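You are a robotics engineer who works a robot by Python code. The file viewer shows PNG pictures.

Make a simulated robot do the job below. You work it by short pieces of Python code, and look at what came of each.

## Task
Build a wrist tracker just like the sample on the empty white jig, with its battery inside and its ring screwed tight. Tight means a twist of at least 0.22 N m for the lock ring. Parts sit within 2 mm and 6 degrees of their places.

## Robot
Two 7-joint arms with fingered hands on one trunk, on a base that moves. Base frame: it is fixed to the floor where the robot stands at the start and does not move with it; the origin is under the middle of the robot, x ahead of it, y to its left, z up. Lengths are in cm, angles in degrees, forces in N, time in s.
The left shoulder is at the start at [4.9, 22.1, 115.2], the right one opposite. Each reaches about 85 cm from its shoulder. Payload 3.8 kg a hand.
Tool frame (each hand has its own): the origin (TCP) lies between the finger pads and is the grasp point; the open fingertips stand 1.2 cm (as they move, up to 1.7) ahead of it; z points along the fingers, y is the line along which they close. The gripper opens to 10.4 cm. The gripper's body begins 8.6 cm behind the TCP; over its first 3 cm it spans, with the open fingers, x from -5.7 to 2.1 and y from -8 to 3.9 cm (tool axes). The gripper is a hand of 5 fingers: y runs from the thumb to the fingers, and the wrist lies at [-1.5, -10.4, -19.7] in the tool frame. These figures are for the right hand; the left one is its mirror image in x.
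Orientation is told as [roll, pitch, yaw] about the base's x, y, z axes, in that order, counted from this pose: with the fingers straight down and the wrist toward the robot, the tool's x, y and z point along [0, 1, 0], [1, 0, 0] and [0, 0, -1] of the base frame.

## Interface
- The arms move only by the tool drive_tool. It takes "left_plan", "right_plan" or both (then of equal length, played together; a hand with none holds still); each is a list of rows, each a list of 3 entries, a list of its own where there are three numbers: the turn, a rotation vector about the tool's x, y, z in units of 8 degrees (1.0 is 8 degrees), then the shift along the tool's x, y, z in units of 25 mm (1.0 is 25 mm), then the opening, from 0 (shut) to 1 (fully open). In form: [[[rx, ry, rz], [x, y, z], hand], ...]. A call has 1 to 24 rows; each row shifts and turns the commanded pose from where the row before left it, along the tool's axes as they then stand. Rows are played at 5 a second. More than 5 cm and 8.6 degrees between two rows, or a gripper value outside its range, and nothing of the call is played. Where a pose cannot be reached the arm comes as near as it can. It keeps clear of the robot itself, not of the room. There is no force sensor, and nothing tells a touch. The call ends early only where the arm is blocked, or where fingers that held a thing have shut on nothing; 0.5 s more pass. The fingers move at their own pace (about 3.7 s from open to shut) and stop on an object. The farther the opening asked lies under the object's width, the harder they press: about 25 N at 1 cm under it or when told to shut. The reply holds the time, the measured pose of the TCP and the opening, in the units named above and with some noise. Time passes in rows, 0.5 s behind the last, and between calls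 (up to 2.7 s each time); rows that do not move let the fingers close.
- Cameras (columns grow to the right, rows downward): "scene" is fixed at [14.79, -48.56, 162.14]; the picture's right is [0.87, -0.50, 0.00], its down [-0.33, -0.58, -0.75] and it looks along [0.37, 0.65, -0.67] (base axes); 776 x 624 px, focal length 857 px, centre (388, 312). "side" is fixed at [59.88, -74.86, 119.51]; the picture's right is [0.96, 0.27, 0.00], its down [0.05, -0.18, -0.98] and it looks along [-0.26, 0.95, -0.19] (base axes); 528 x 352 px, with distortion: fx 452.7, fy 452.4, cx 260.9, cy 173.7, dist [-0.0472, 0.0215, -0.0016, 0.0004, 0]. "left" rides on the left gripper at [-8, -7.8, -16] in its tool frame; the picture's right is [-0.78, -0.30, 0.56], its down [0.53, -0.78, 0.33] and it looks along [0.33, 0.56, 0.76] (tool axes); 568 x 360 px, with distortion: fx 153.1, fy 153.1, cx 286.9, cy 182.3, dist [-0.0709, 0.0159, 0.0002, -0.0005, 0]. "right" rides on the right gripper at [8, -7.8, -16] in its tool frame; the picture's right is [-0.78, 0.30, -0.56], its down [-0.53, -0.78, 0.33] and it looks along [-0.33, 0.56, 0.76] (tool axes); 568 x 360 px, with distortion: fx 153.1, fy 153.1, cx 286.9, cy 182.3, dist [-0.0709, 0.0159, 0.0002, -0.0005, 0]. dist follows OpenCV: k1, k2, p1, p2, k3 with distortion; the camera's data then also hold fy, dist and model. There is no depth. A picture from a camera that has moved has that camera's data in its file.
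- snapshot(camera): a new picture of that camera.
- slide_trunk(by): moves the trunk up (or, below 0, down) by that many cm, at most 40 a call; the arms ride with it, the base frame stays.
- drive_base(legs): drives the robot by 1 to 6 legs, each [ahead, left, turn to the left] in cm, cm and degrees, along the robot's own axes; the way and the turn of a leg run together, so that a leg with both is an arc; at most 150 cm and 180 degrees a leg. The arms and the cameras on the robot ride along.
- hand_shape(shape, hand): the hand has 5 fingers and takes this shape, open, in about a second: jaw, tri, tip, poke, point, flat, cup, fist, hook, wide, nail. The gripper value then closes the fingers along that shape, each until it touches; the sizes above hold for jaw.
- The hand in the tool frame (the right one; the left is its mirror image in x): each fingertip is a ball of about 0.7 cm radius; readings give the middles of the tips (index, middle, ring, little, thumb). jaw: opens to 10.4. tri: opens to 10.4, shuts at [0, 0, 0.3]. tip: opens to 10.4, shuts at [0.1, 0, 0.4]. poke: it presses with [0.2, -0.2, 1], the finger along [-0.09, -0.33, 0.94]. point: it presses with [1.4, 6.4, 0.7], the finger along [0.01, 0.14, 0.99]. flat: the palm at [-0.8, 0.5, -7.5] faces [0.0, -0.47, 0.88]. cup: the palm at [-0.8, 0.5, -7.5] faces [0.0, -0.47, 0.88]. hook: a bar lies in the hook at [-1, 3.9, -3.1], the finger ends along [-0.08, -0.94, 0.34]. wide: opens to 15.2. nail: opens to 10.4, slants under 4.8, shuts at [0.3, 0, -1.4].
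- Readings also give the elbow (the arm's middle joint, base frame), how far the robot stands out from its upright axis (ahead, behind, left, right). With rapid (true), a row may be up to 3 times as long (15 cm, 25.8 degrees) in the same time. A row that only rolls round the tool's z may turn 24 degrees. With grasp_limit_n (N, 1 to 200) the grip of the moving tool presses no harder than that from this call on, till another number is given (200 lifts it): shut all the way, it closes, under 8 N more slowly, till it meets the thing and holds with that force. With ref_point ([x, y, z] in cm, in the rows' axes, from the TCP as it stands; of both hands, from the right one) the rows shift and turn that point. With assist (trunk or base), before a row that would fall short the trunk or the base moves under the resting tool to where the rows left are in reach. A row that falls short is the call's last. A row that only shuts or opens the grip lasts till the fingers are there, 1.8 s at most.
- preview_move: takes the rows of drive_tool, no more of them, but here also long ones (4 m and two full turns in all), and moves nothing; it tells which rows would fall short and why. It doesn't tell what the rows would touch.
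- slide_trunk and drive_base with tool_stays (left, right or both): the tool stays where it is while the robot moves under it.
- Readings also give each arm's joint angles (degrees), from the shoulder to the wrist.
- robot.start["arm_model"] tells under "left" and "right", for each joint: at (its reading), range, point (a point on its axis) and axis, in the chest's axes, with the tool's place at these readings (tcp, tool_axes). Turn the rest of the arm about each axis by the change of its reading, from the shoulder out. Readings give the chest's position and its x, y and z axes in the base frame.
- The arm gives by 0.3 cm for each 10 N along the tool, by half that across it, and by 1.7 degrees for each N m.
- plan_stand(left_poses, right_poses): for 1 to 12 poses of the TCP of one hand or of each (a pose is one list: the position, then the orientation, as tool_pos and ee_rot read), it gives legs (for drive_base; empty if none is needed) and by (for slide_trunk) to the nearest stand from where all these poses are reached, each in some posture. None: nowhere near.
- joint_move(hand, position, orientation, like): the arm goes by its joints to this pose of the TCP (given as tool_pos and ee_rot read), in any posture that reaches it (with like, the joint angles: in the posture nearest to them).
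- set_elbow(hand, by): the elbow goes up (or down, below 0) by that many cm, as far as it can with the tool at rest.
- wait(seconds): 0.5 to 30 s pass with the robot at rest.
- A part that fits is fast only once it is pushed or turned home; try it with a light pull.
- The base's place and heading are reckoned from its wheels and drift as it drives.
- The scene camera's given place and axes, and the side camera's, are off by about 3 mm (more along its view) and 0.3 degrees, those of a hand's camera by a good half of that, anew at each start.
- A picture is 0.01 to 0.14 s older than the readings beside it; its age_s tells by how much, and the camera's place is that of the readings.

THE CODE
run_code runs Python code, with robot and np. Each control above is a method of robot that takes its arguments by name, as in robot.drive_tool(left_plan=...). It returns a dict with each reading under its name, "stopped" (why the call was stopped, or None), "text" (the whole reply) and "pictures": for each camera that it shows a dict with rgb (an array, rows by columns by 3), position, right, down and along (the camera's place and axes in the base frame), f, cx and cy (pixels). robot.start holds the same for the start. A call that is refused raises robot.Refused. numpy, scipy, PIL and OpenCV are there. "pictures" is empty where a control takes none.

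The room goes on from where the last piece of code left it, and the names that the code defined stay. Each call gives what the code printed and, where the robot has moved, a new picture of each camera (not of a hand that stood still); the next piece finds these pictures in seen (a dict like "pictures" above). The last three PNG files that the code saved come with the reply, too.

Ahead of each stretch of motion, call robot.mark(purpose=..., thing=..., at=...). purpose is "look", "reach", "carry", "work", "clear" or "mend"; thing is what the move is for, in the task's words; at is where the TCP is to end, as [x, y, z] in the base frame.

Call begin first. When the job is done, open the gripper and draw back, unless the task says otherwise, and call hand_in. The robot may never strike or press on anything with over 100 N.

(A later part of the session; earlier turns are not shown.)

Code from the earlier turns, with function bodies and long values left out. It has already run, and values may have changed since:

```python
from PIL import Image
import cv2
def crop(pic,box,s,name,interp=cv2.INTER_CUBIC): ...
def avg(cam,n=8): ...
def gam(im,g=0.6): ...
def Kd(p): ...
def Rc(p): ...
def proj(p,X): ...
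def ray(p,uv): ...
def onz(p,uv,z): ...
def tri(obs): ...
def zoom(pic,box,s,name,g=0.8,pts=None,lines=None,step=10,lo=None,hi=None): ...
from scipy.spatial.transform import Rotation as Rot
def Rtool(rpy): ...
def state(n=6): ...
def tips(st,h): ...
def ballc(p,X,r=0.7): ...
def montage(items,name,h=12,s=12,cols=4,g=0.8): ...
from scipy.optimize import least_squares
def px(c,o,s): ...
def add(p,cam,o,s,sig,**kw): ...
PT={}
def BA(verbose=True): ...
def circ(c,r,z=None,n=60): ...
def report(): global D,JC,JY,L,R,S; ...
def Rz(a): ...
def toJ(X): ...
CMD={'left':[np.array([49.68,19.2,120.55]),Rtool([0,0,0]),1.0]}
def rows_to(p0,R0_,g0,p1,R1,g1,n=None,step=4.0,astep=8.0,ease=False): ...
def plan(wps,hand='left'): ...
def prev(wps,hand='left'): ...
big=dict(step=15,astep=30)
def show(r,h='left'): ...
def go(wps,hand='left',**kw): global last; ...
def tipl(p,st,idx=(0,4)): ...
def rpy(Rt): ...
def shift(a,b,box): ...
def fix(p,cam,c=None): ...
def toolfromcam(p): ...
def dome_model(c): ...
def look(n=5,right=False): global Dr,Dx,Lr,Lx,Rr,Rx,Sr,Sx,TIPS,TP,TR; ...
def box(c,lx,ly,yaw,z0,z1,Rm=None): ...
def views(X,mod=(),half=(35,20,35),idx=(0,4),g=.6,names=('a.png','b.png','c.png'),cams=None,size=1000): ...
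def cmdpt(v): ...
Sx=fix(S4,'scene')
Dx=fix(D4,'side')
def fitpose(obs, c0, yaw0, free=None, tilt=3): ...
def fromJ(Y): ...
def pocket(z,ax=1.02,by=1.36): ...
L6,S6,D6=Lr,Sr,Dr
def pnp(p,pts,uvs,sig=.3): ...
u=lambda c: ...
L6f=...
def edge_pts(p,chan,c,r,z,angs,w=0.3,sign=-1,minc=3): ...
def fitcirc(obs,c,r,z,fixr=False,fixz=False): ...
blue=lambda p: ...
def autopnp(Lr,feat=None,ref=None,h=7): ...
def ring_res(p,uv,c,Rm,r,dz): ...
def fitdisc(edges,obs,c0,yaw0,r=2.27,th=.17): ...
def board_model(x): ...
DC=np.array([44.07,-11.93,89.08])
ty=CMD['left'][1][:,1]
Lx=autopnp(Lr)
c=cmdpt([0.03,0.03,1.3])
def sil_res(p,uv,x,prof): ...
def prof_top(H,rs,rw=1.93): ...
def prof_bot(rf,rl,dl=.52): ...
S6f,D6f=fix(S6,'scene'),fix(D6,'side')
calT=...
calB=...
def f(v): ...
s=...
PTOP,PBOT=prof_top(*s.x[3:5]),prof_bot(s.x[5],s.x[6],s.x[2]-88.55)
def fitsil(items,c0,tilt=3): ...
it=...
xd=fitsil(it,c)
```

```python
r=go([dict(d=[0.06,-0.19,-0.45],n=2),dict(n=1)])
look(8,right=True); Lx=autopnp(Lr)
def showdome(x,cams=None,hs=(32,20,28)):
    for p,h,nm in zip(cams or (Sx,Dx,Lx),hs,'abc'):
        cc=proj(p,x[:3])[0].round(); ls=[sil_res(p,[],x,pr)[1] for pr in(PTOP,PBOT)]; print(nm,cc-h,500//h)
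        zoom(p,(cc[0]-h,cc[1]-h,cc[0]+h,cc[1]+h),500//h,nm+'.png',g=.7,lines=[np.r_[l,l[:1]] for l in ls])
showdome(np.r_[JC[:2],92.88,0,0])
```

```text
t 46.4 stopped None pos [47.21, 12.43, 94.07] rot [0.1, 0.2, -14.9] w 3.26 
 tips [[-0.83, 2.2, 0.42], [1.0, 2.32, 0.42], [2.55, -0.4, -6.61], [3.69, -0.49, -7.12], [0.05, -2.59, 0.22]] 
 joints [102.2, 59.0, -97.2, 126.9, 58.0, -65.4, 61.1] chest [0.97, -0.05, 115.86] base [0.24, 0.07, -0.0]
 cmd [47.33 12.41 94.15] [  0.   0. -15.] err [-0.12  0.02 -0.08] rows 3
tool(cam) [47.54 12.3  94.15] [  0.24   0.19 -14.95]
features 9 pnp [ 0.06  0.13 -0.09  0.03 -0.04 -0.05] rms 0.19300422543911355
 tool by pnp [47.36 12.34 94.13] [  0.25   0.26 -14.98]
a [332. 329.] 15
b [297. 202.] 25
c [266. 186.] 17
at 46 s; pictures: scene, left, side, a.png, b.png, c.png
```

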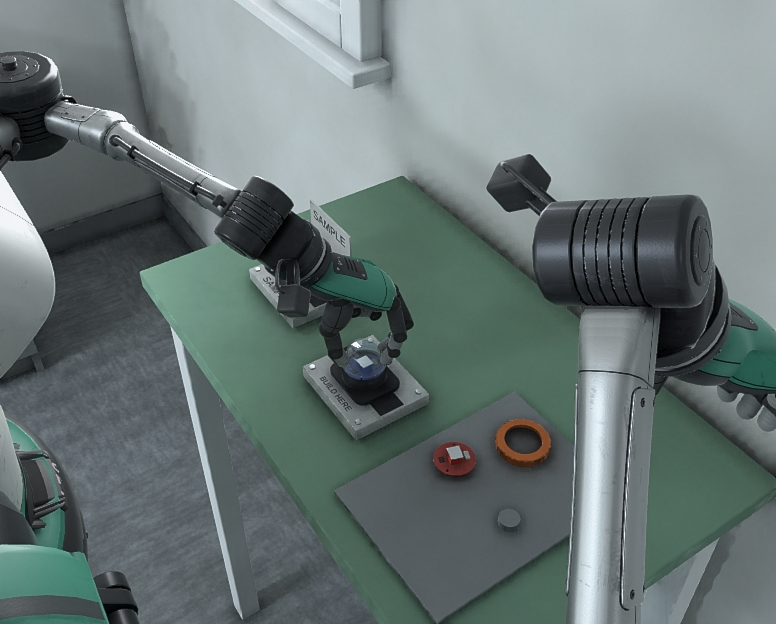

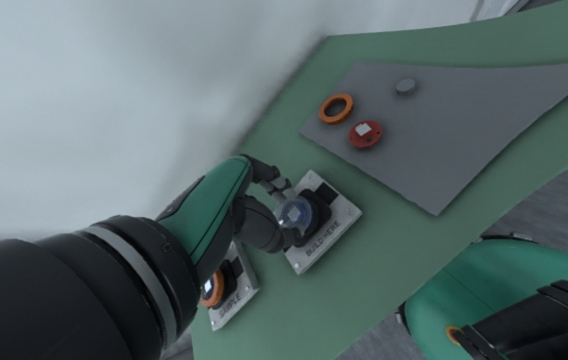

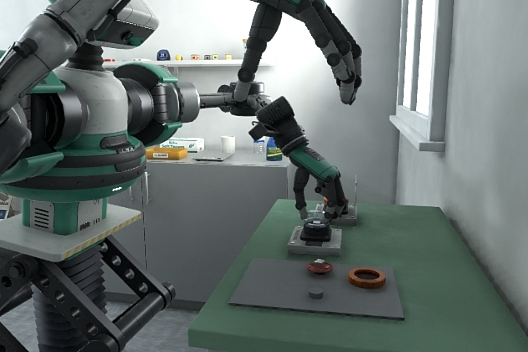

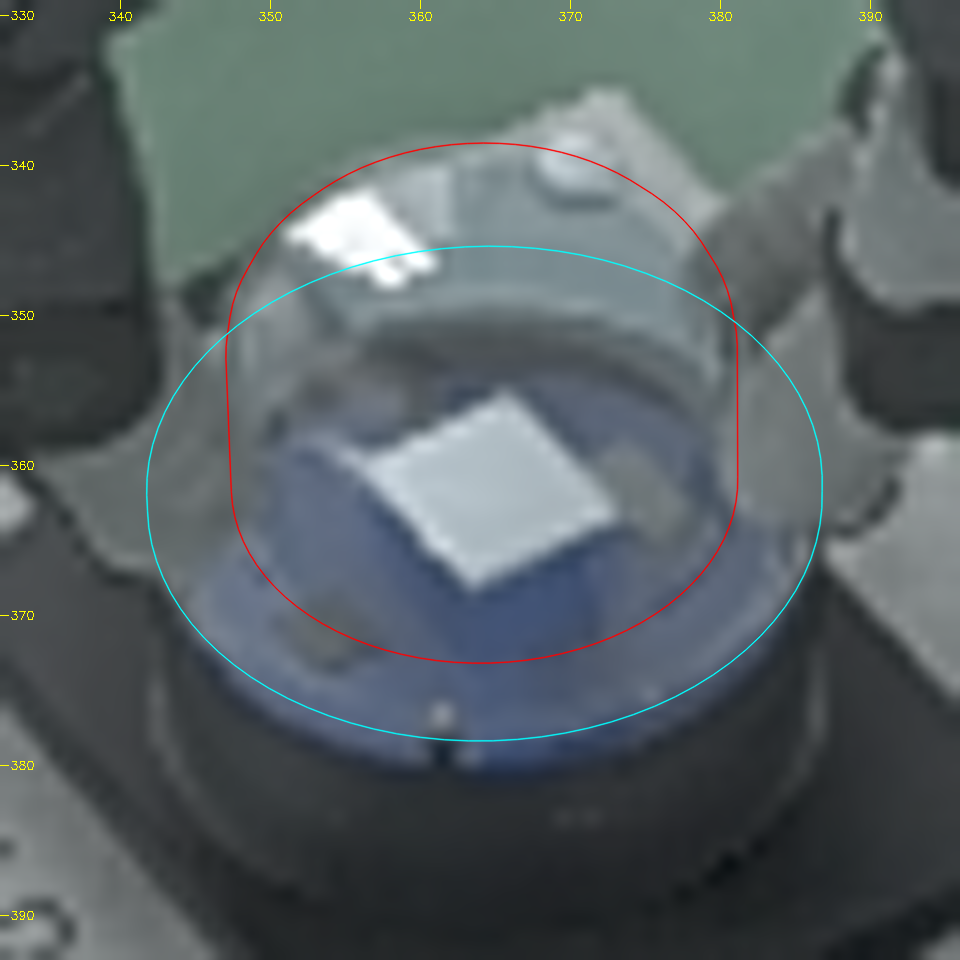

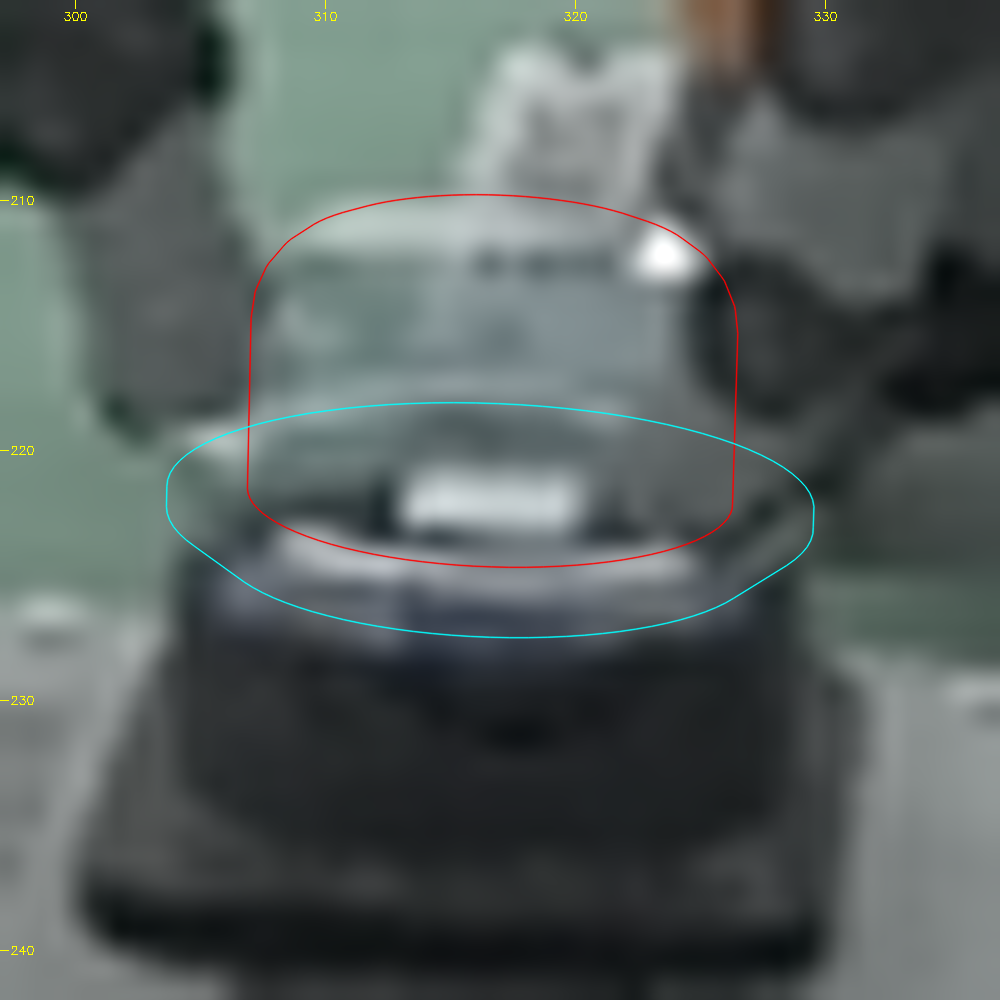

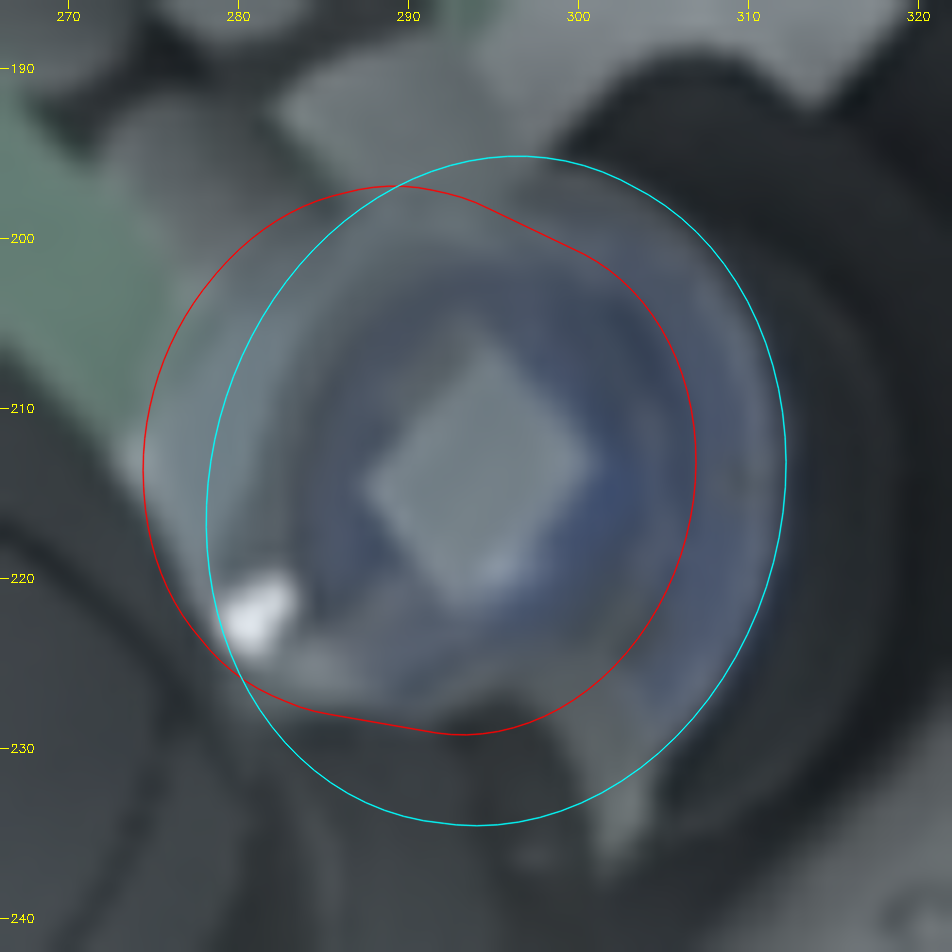

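```python
SC=PT['schip']
for z in (92.3,92.4,92.5,92.6): print(z,sil_res(D,px([(786,80),(720,83)],(280,185),14),np.r_[SC[:2],z,0,0],PTOP)[0],sil_res(S,px([(570,89)],(244,235),10),np.r_[SC[:2],z,0,0],PTOP)[0])
r=go([dict(d=[0,-0.03,-0.15],n=1),dict(d=[0,0,-0.5],n=3),dict(n=1)])
look(8,right=True); Lx=autopnp(Lr)
showdome(np.r_[JC[:2],92.43,0,0])
```

```text
92.3 [-0.42 -0.61] [-1.02]
92.4 [-0.02 -0.22] [-0.41]
92.5 [0.38 0.16] [0.2]
92.6 [0.78 0.54] [0.82]
t 47.5 stopped None pos [47.21, 12.15, 93.72] rot [0.1, 0.0, -14.8] w 3.3 
 tips [[-0.83, 2.2, 0.42], [0.93, 2.27, 0.23], [2.55, -0.4, -6.61], [3.69, -0.49, -7.12], [0.05, -2.59, 0.22]] 
 joints [101.5, 58.9, -97.5, 127.0, 56.8, -65.0, 61.6] chest [0.93, -0.06, 115.87] base [0.24, 0.07, -0.0]
 cmd [47.33 12.38 93.5 ] [  0.   0. -15.] err [-0.12 -0.23  0.22] rows 5
tool(cam) [47.38 12.37 93.7 ] [  0.14   0.01 -14.96]
features 9 pnp [ 0.09 -0.04  0.03 -0.06 -0.07 -0.16] rms 0.2456830353937956
 tool by pnp [47.39 12.27 93.63] [  0.16   0.05 -15.13]
a [332. 332.] 15
b [297. 204.] 25
c [265. 187.] 17
at 48 s; pictures: scene, left, side, a.png, b.png, c.png
```

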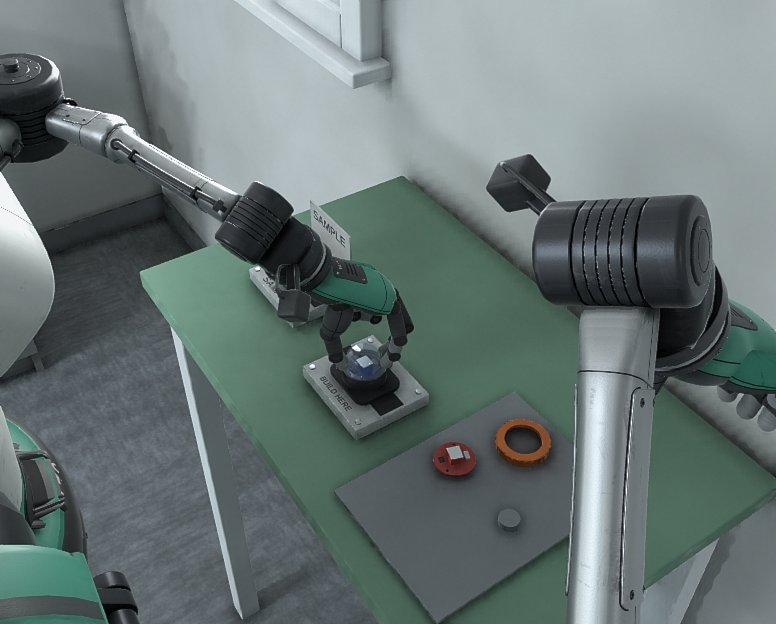

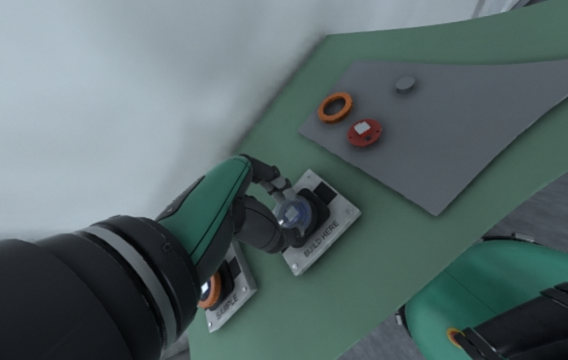

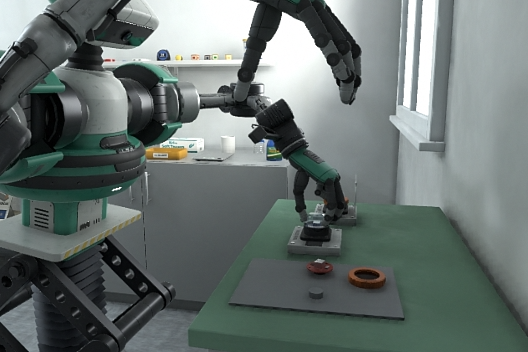

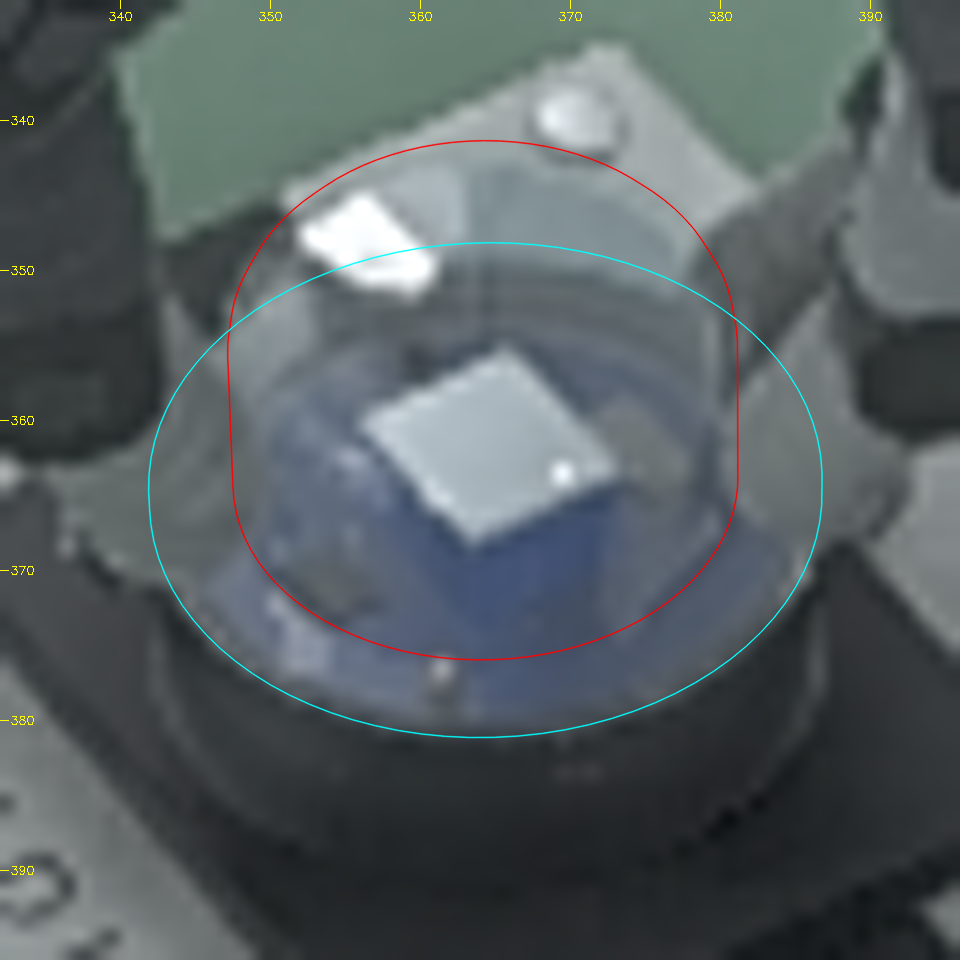

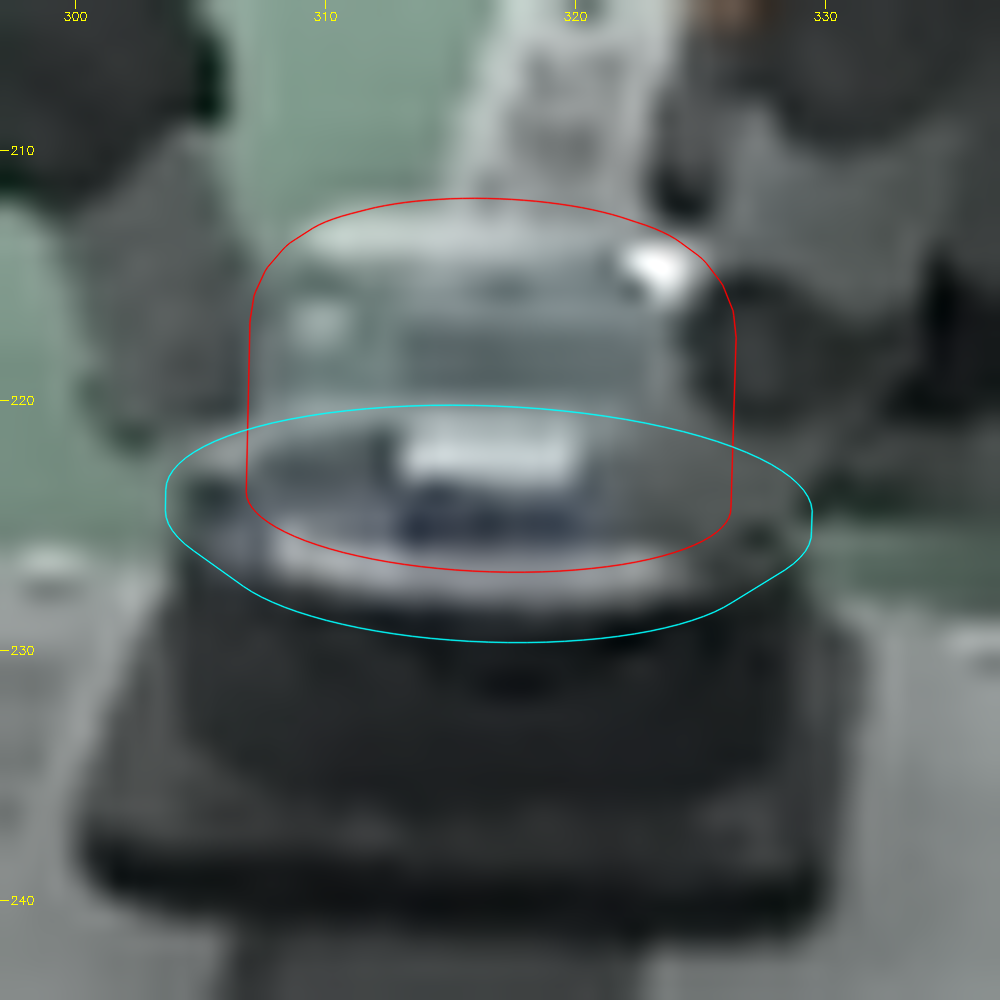

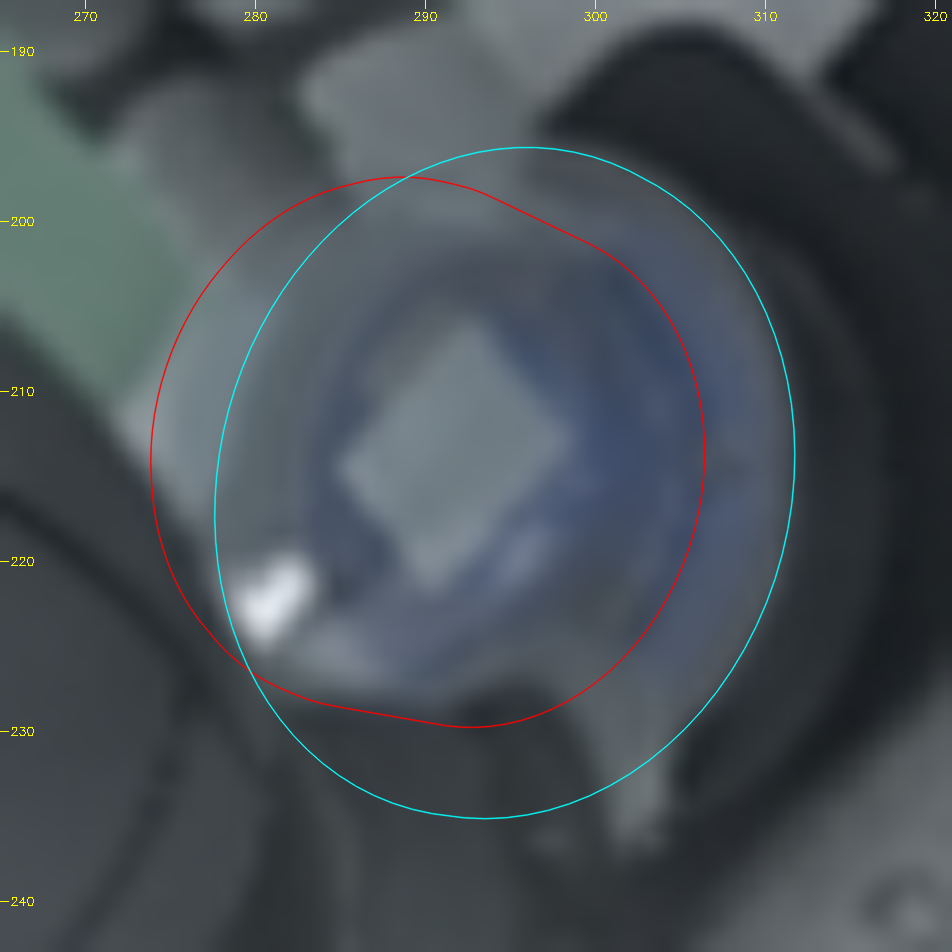

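```python
RC=np.array([58.08,-3.79,89.74])
org=lambda p:p['rgb'][...,0]-p['rgb'][...,2]
def ring_model(c,Rm=np.eye(3)): return [m@Rm.T+np.array(c[:3]) for m in(circ([0,0,0],3.02),circ([0,0,0],2.03),circ([0,0,-1.19],3.02))]
A=zoom(S,(270,235,335,295),10,None,lines=[proj(S,m) for m in ring_model(np.r_[SC[:2],92.75])])
B=zoom(D,(318,182,350,212),20,None,lines=[proj(D,m) for m in ring_model(np.r_[SC[:2],92.75])])
C=zoom(S,(490,412,555,472),10,None,lines=[proj(S,m) for m in ring_model(RC)])
E=zoom(D,(347,258,387,298),16,None,lines=[proj(D,m) for m in ring_model(RC)])[:600]
Image.fromarray(np.vstack([np.hstack([A,B]),np.hstack([C,E])])).save('a.png')
base=[dict(d=[0,0,4],**big),dict(p=[RC[0],RC[1],94],yaw=30,**big),dict(d=[0,0,-4.1],**big),dict(d=[0,0,6],**big)]
for y0 in (90,105,120):
    prev(base+[dict(p=[JC[0],JC[1],98],yaw=y0,**big),dict(d=[0,0,-4.8],**big),dict(yaw=-200,astep=28)])
```

```text
11 left hand would fall short: row 10, 11 (row 10: joint 3, 7 at its end (1 is at the shoulder); short by 0.1 cm and 7.0 degrees; another posture of the arm reaches the last pose; with assist the robot looks for a place from which the rows are in reach)
left fingertips at the last pose, as now bent (base frame): [[45.3, 14.0, 92.8], [44.7, 12.4, 92.9], [46.6, 10.0, 99.8], [46.3, 8.9, 100.3], [49.6, 11.6, 92.9]]
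11 left hand would fall short: row 11 (row 11: joint 3, 7 at its end (1 is at the shoulder); short by 0.2 cm and 30.0 degrees; another posture of the arm reaches the last pose; with assist the robot looks for a place from which the rows are in reach)
left fingertips at the last pose, as now bent (base frame): [[45.3, 14.0, 92.8], [44.7, 12.4, 92.9], [46.6, 10.0, 99.8], [46.3, 8.9, 100.3], [49.6, 11.6, 92.9]]
11 left hand would fall short: row 10, 11 (row 10: joint 3, 7 at its end (1 is at the shoulder); short by 0.1 cm and 10.0 degrees; another posture of the arm reaches the last pose; with assist the robot looks for a place from which the rows are in reach)
left fingertips at the last pose, as now bent (base frame): [[45.3, 14.0, 92.8], [44.7, 12.4, 92.9], [46.6, 10.0, 99.8], [46.3, 8.9, 100.3], [49.6, 11.6, 92.9]]
at 48 s; pictures: scene, side, a.png
```

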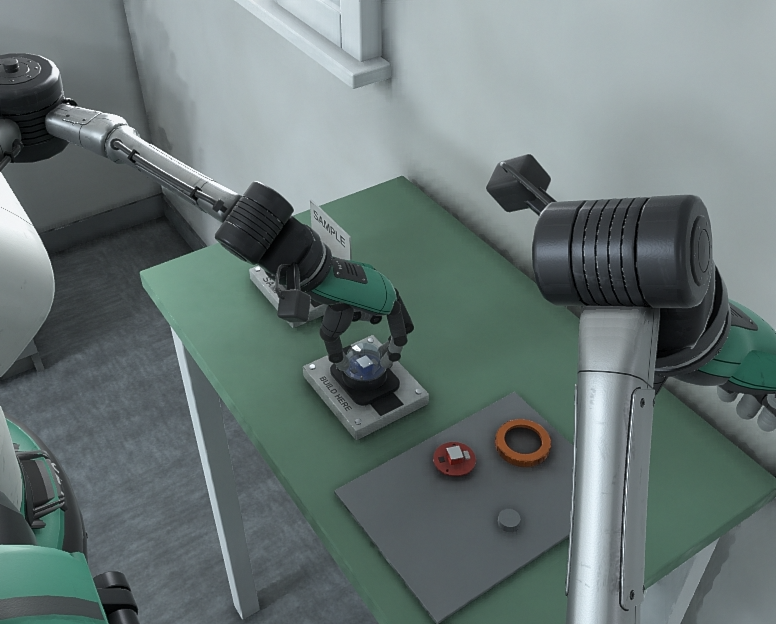

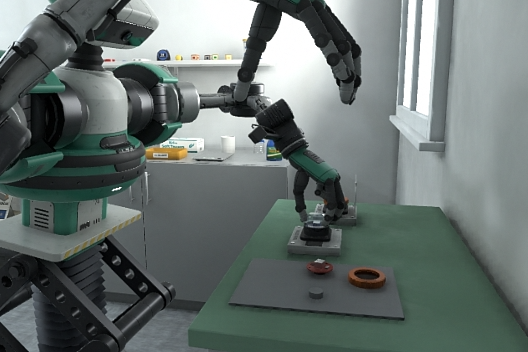

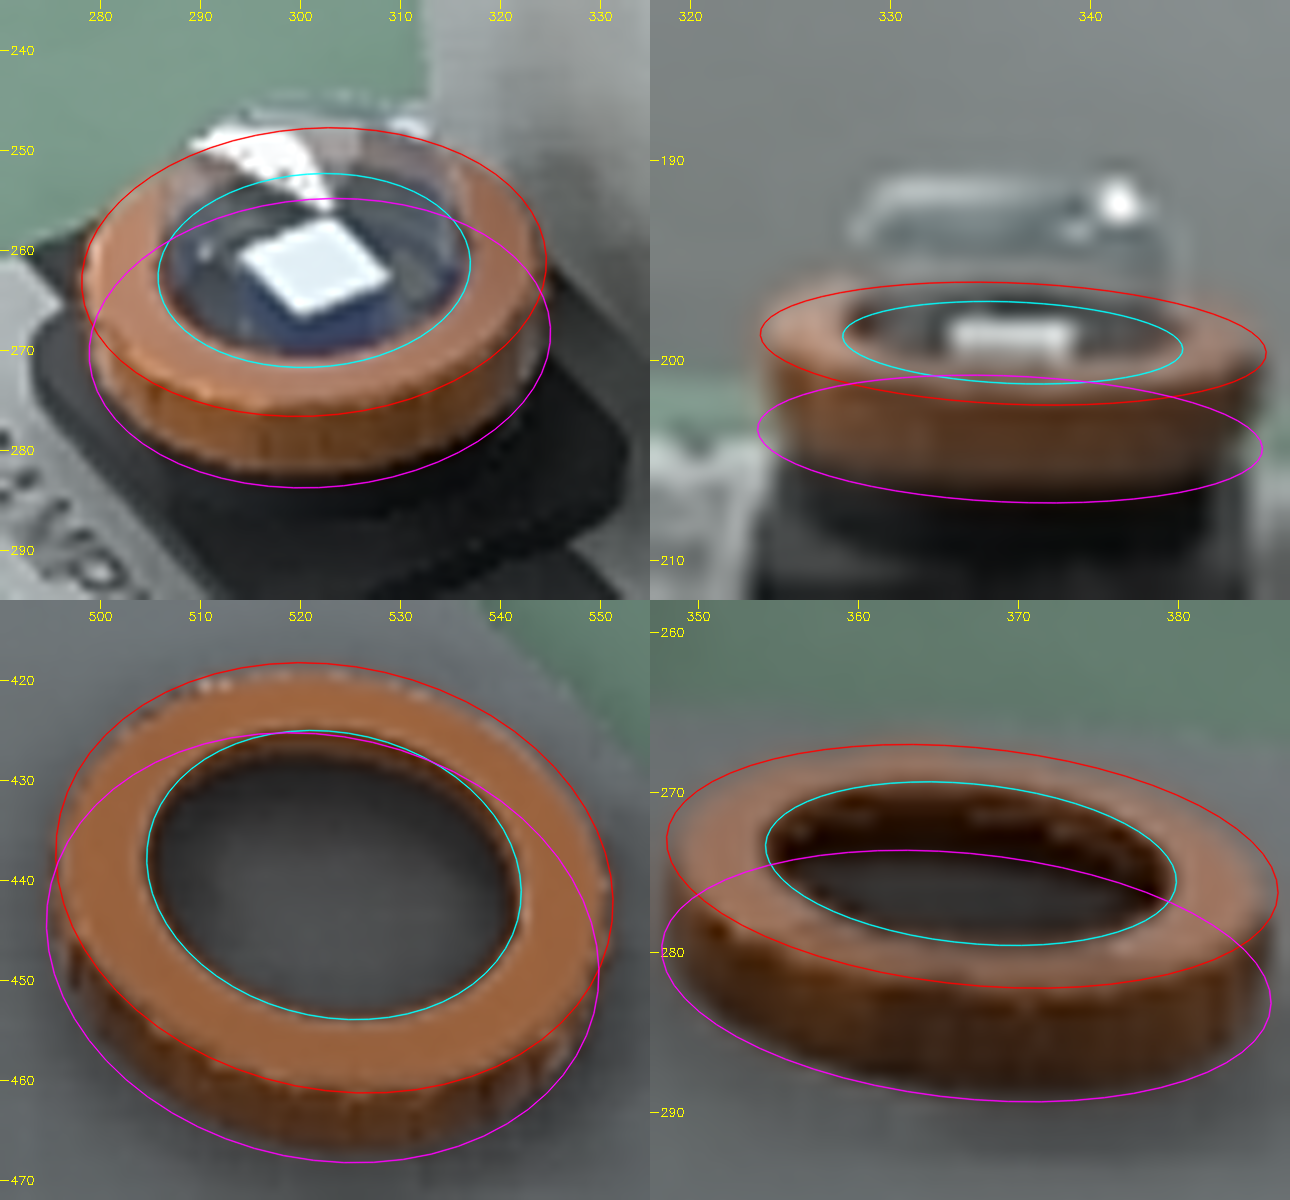

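```python
prev(base+[dict(p=[JC[0],JC[1],98],yaw=100,**big),dict(d=[0,0,-4.8],**big),dict(yaw=-50,astep=30),dict(yaw=-200,astep=25)])
robot.mark(purpose='clear',thing='clear dome',at=[47.33,12.38,97])
r=go([dict(d=[0,0,0.2],w=5.2,n=1),dict(n=3),dict(d=[0,0,3.2],w=7.2,n=3)])
robot.mark(purpose='reach',thing='lock ring',at=[58.0,-3.8,89.9])
ty=Rtool([0,0,30])[:,1]
r=go([dict(p=[49.5,9,97.3],yaw=-7,n=2),dict(p=[57.2,-2.6,94],yaw=27,n=6),dict(p=np.r_[RC[:2],91.8]-0.05*ty,yaw=30,n=3),dict(n=1)])
look(6)
SDm,DDm=Sr,Dr
views(RC+[0,0,.7],ring_model(RC)[:2],half=(50,35,40),idx=(0,1,4),g=.8)
```

```text
20 every row is in reach
left fingertips at the last pose, as now bent (base frame): [[45.3, 14.0, 92.8], [44.7, 12.4, 92.9], [46.6, 10.0, 99.8], [46.3, 8.9, 100.3], [49.6, 11.6, 92.9]]
t 49.4 stopped None pos [47.2, 12.27, 96.86] rot [0.1, 0.3, -15.0] w 7.31 
 tips [[-0.86, 4.25, 0.43], [0.97, 4.3, 0.37], [2.48, -0.76, -5.6], [3.61, -0.88, -6.27], [-0.01, -4.36, 0.29]] 
 joints [106.1, 58.9, -96.2, 126.9, 62.8, -67.3, 59.7] chest [1.04, -0.03, 115.7] base [0.24, 0.07, -0.0]
 cmd [47.33 12.38 96.9 ] [  0.   0. -15.] err [-0.13 -0.11 -0.04] rows 7
t 52.1 stopped None pos [57.93, -3.9, 91.81] rot [-0.2, 0.2, 29.7] w 7.32 
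 tips [[-0.86, 4.25, 0.43], [0.97, 4.3, 0.37], [2.53, -0.72, -5.47], [3.71, -0.85, -6.15], [-0.01, -4.36, 0.29]] 
 joints [98.7, 5.4, -97.6, 75.9, 56.5, -90.1, 102.3] chest [0.82, 0.1, 115.87] base [0.24, 0.07, -0.0]
 cmd [58.04 -3.81 91.8 ] [ 0.  0. 30.] err [-0.11 -0.08  0.01] rows 12
tool(cam) [57.98 -3.86 91.85] [-0.03  0.07 29.75]
a.png origin [474. 385.] scale 10
b.png origin [332. 235.] scale 14
c.png origin [255. 172.] scale 12
at 52 s; pictures: scene, left, side, a.png, b.png, c.png
```

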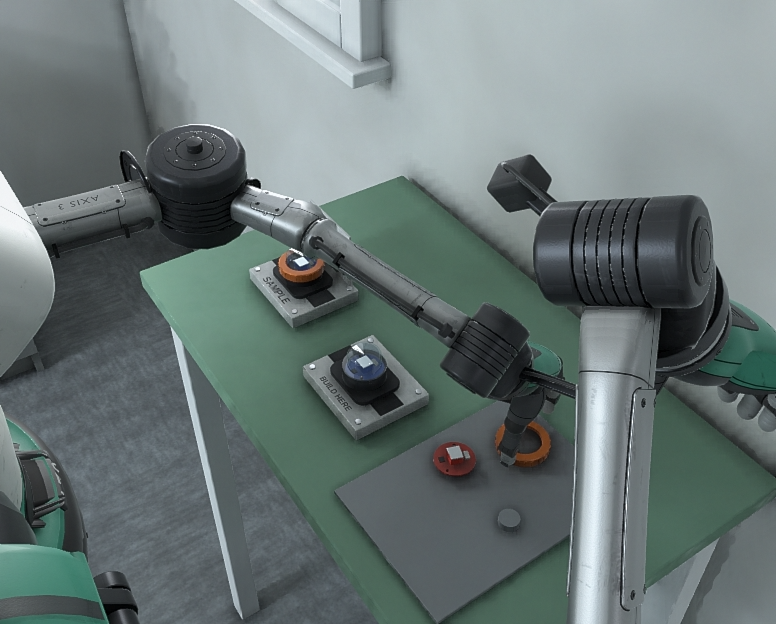

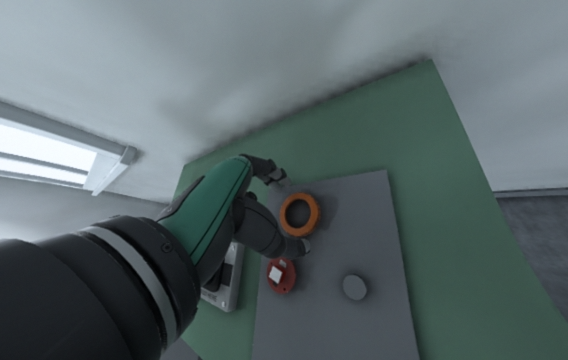

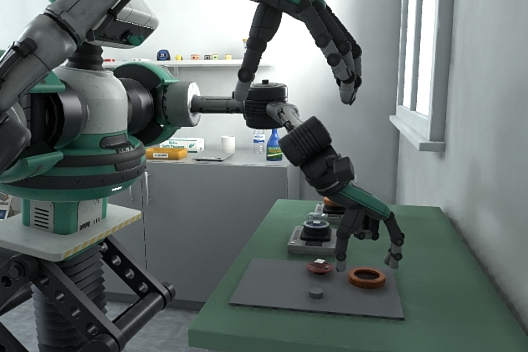

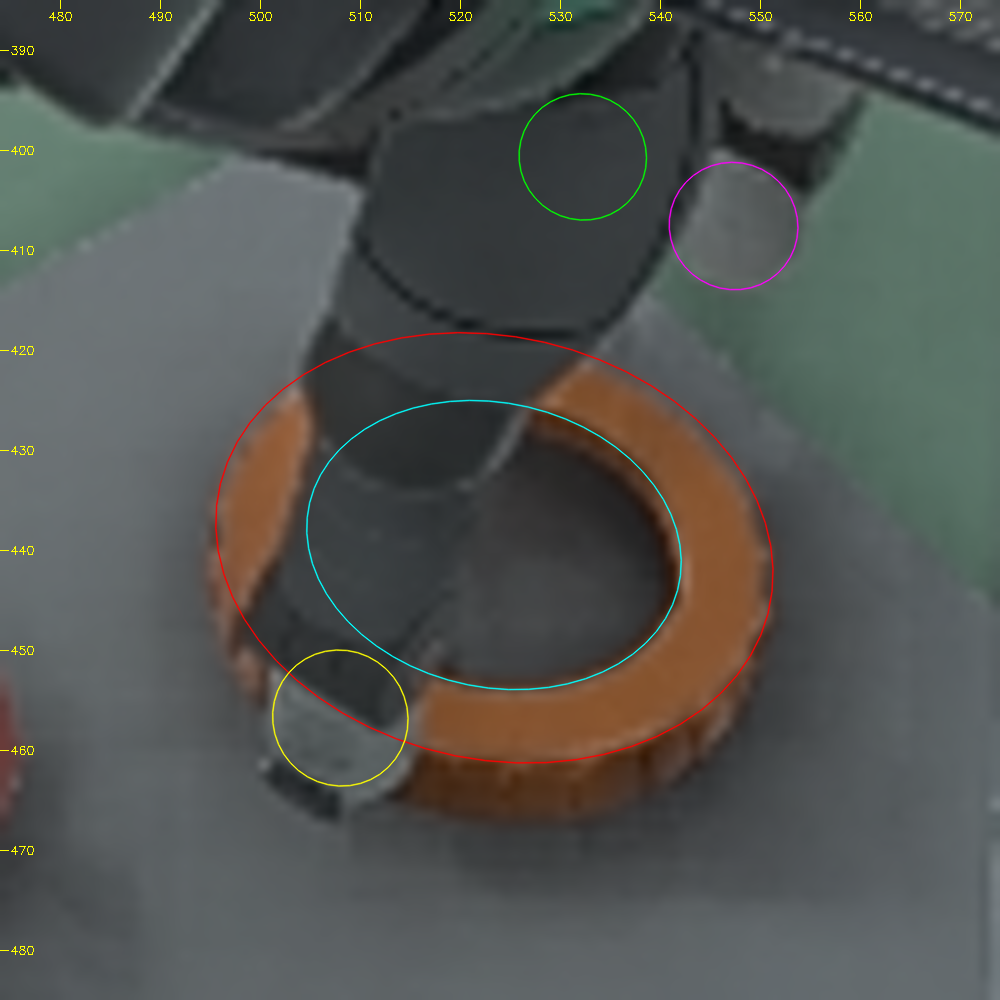

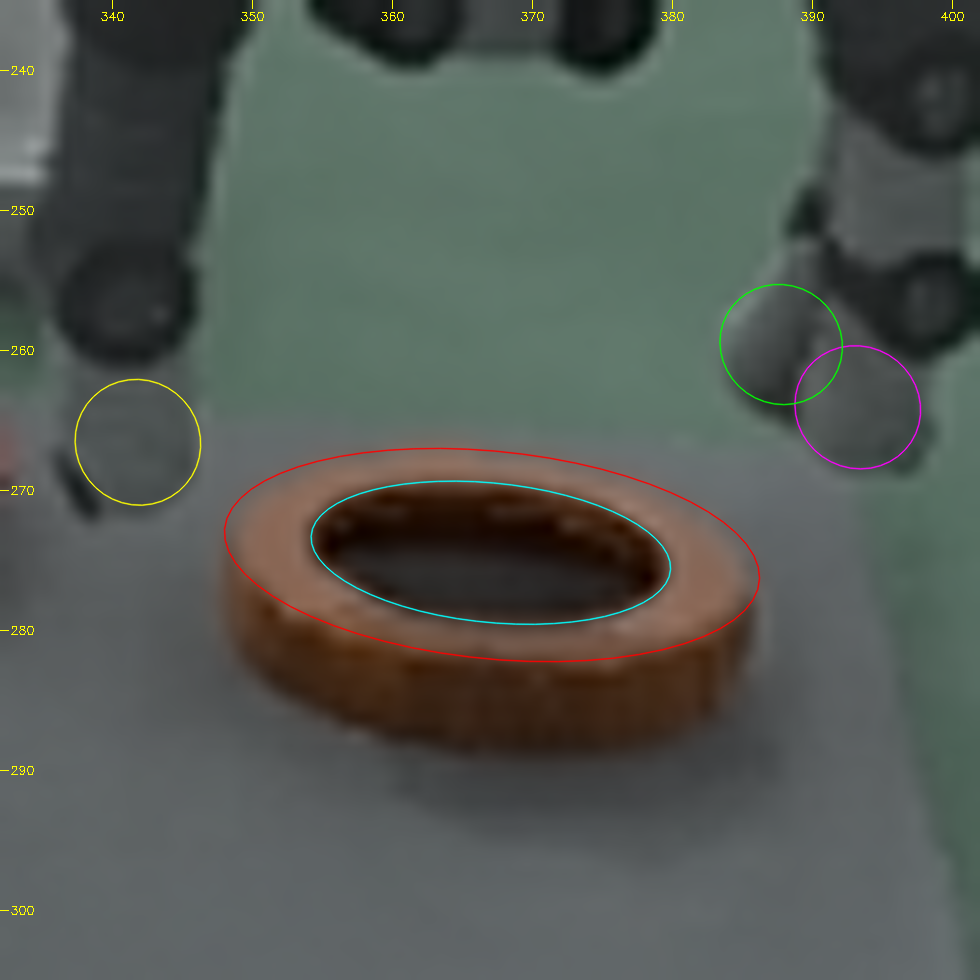

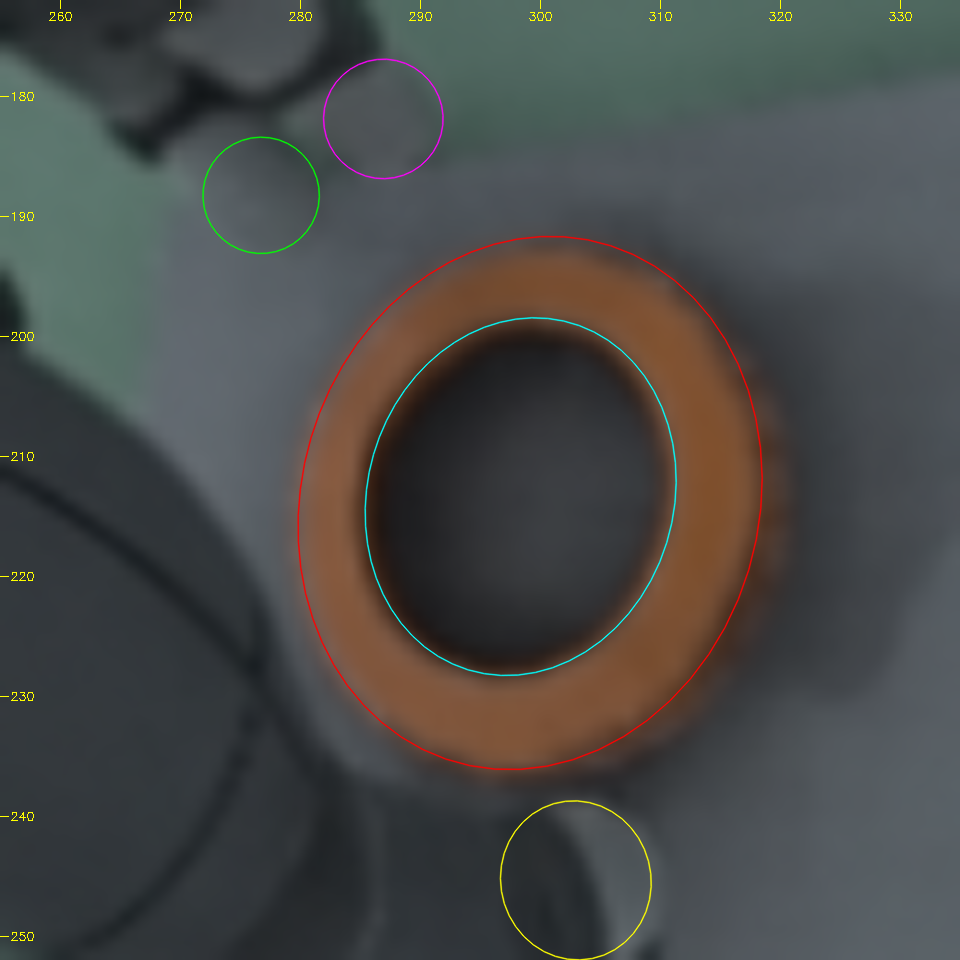

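```python
xdm=np.r_[JC[:2],92.43,0,0]
A=zoom(Sx,(334,333,394,393),10,None,g=.7,lines=[sil_res(Sx,[],xdm,pr)[1] for pr in(PTOP,PBOT)]);B=zoom(Dx,(297,204,337,244),15,None,g=.7,lines=[sil_res(Dx,[],xdm,pr)[1] for pr in(PTOP,PBOT)])
r=go([dict(d=[0.03,0.06,-1.4],w=6.8,n=2),dict(d=[0,0,-0.58],n=2)])
r=go([dict(w=0,n=2)],grasp_limit_n=10)
look(6)
views(RC,ring_model(RC)[:2],half=(35,40),idx=(),g=.8,cams=(Dx,Lx))
Image.fromarray(np.hstack([A,B])).save('c.png')
```

```text
t 53.2 stopped None pos [57.92, -3.9, 89.76] rot [-0.2, 0.2, 29.7] w 6.82 
 tips [[-0.89, 4.07, 0.36], [0.83, 4.09, 0.5], [2.53, -0.72, -5.47], [3.51, -0.85, -6.18], [0.03, -4.11, 0.41]] 
 joints [96.7, 5.2, -98.6, 75.2, 54.9, -88.7, 103.0] chest [0.81, 0.11, 115.87] base [0.24, 0.07, -0.0]
 cmd [58.07 -3.75 89.82] [ 0.  0. 30.] err [-0.15 -0.15 -0.06] rows 4
t 55.1 stopped None pos [57.93, -3.91, 89.79] rot [-0.2, 0.2, 29.7] w 5.25 
 tips [[-0.88, 3.14, 0.45], [0.93, 3.17, 0.26], [2.45, -0.72, -6.13], [3.55, -0.67, -6.75], [0.04, -3.58, 0.28]] 
 joints [96.7, 5.2, -98.6, 75.2, 54.9, -88.7, 103.0] chest [0.81, 0.1, 115.87] base [0.24, 0.07, -0.0]
 cmd [58.07 -3.75 89.82] [ 0.  0. 30.] err [-0.14 -0.16 -0.03] rows 2
tool(cam) [58.11 -3.68 89.76] [-0.17  0.19 29.65]
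a.png origin [332. 239.] scale 14
b.png origin [250. 171.] scale 12
at 55 s; pictures: scene, left, side, a.png, b.png, c.png
```

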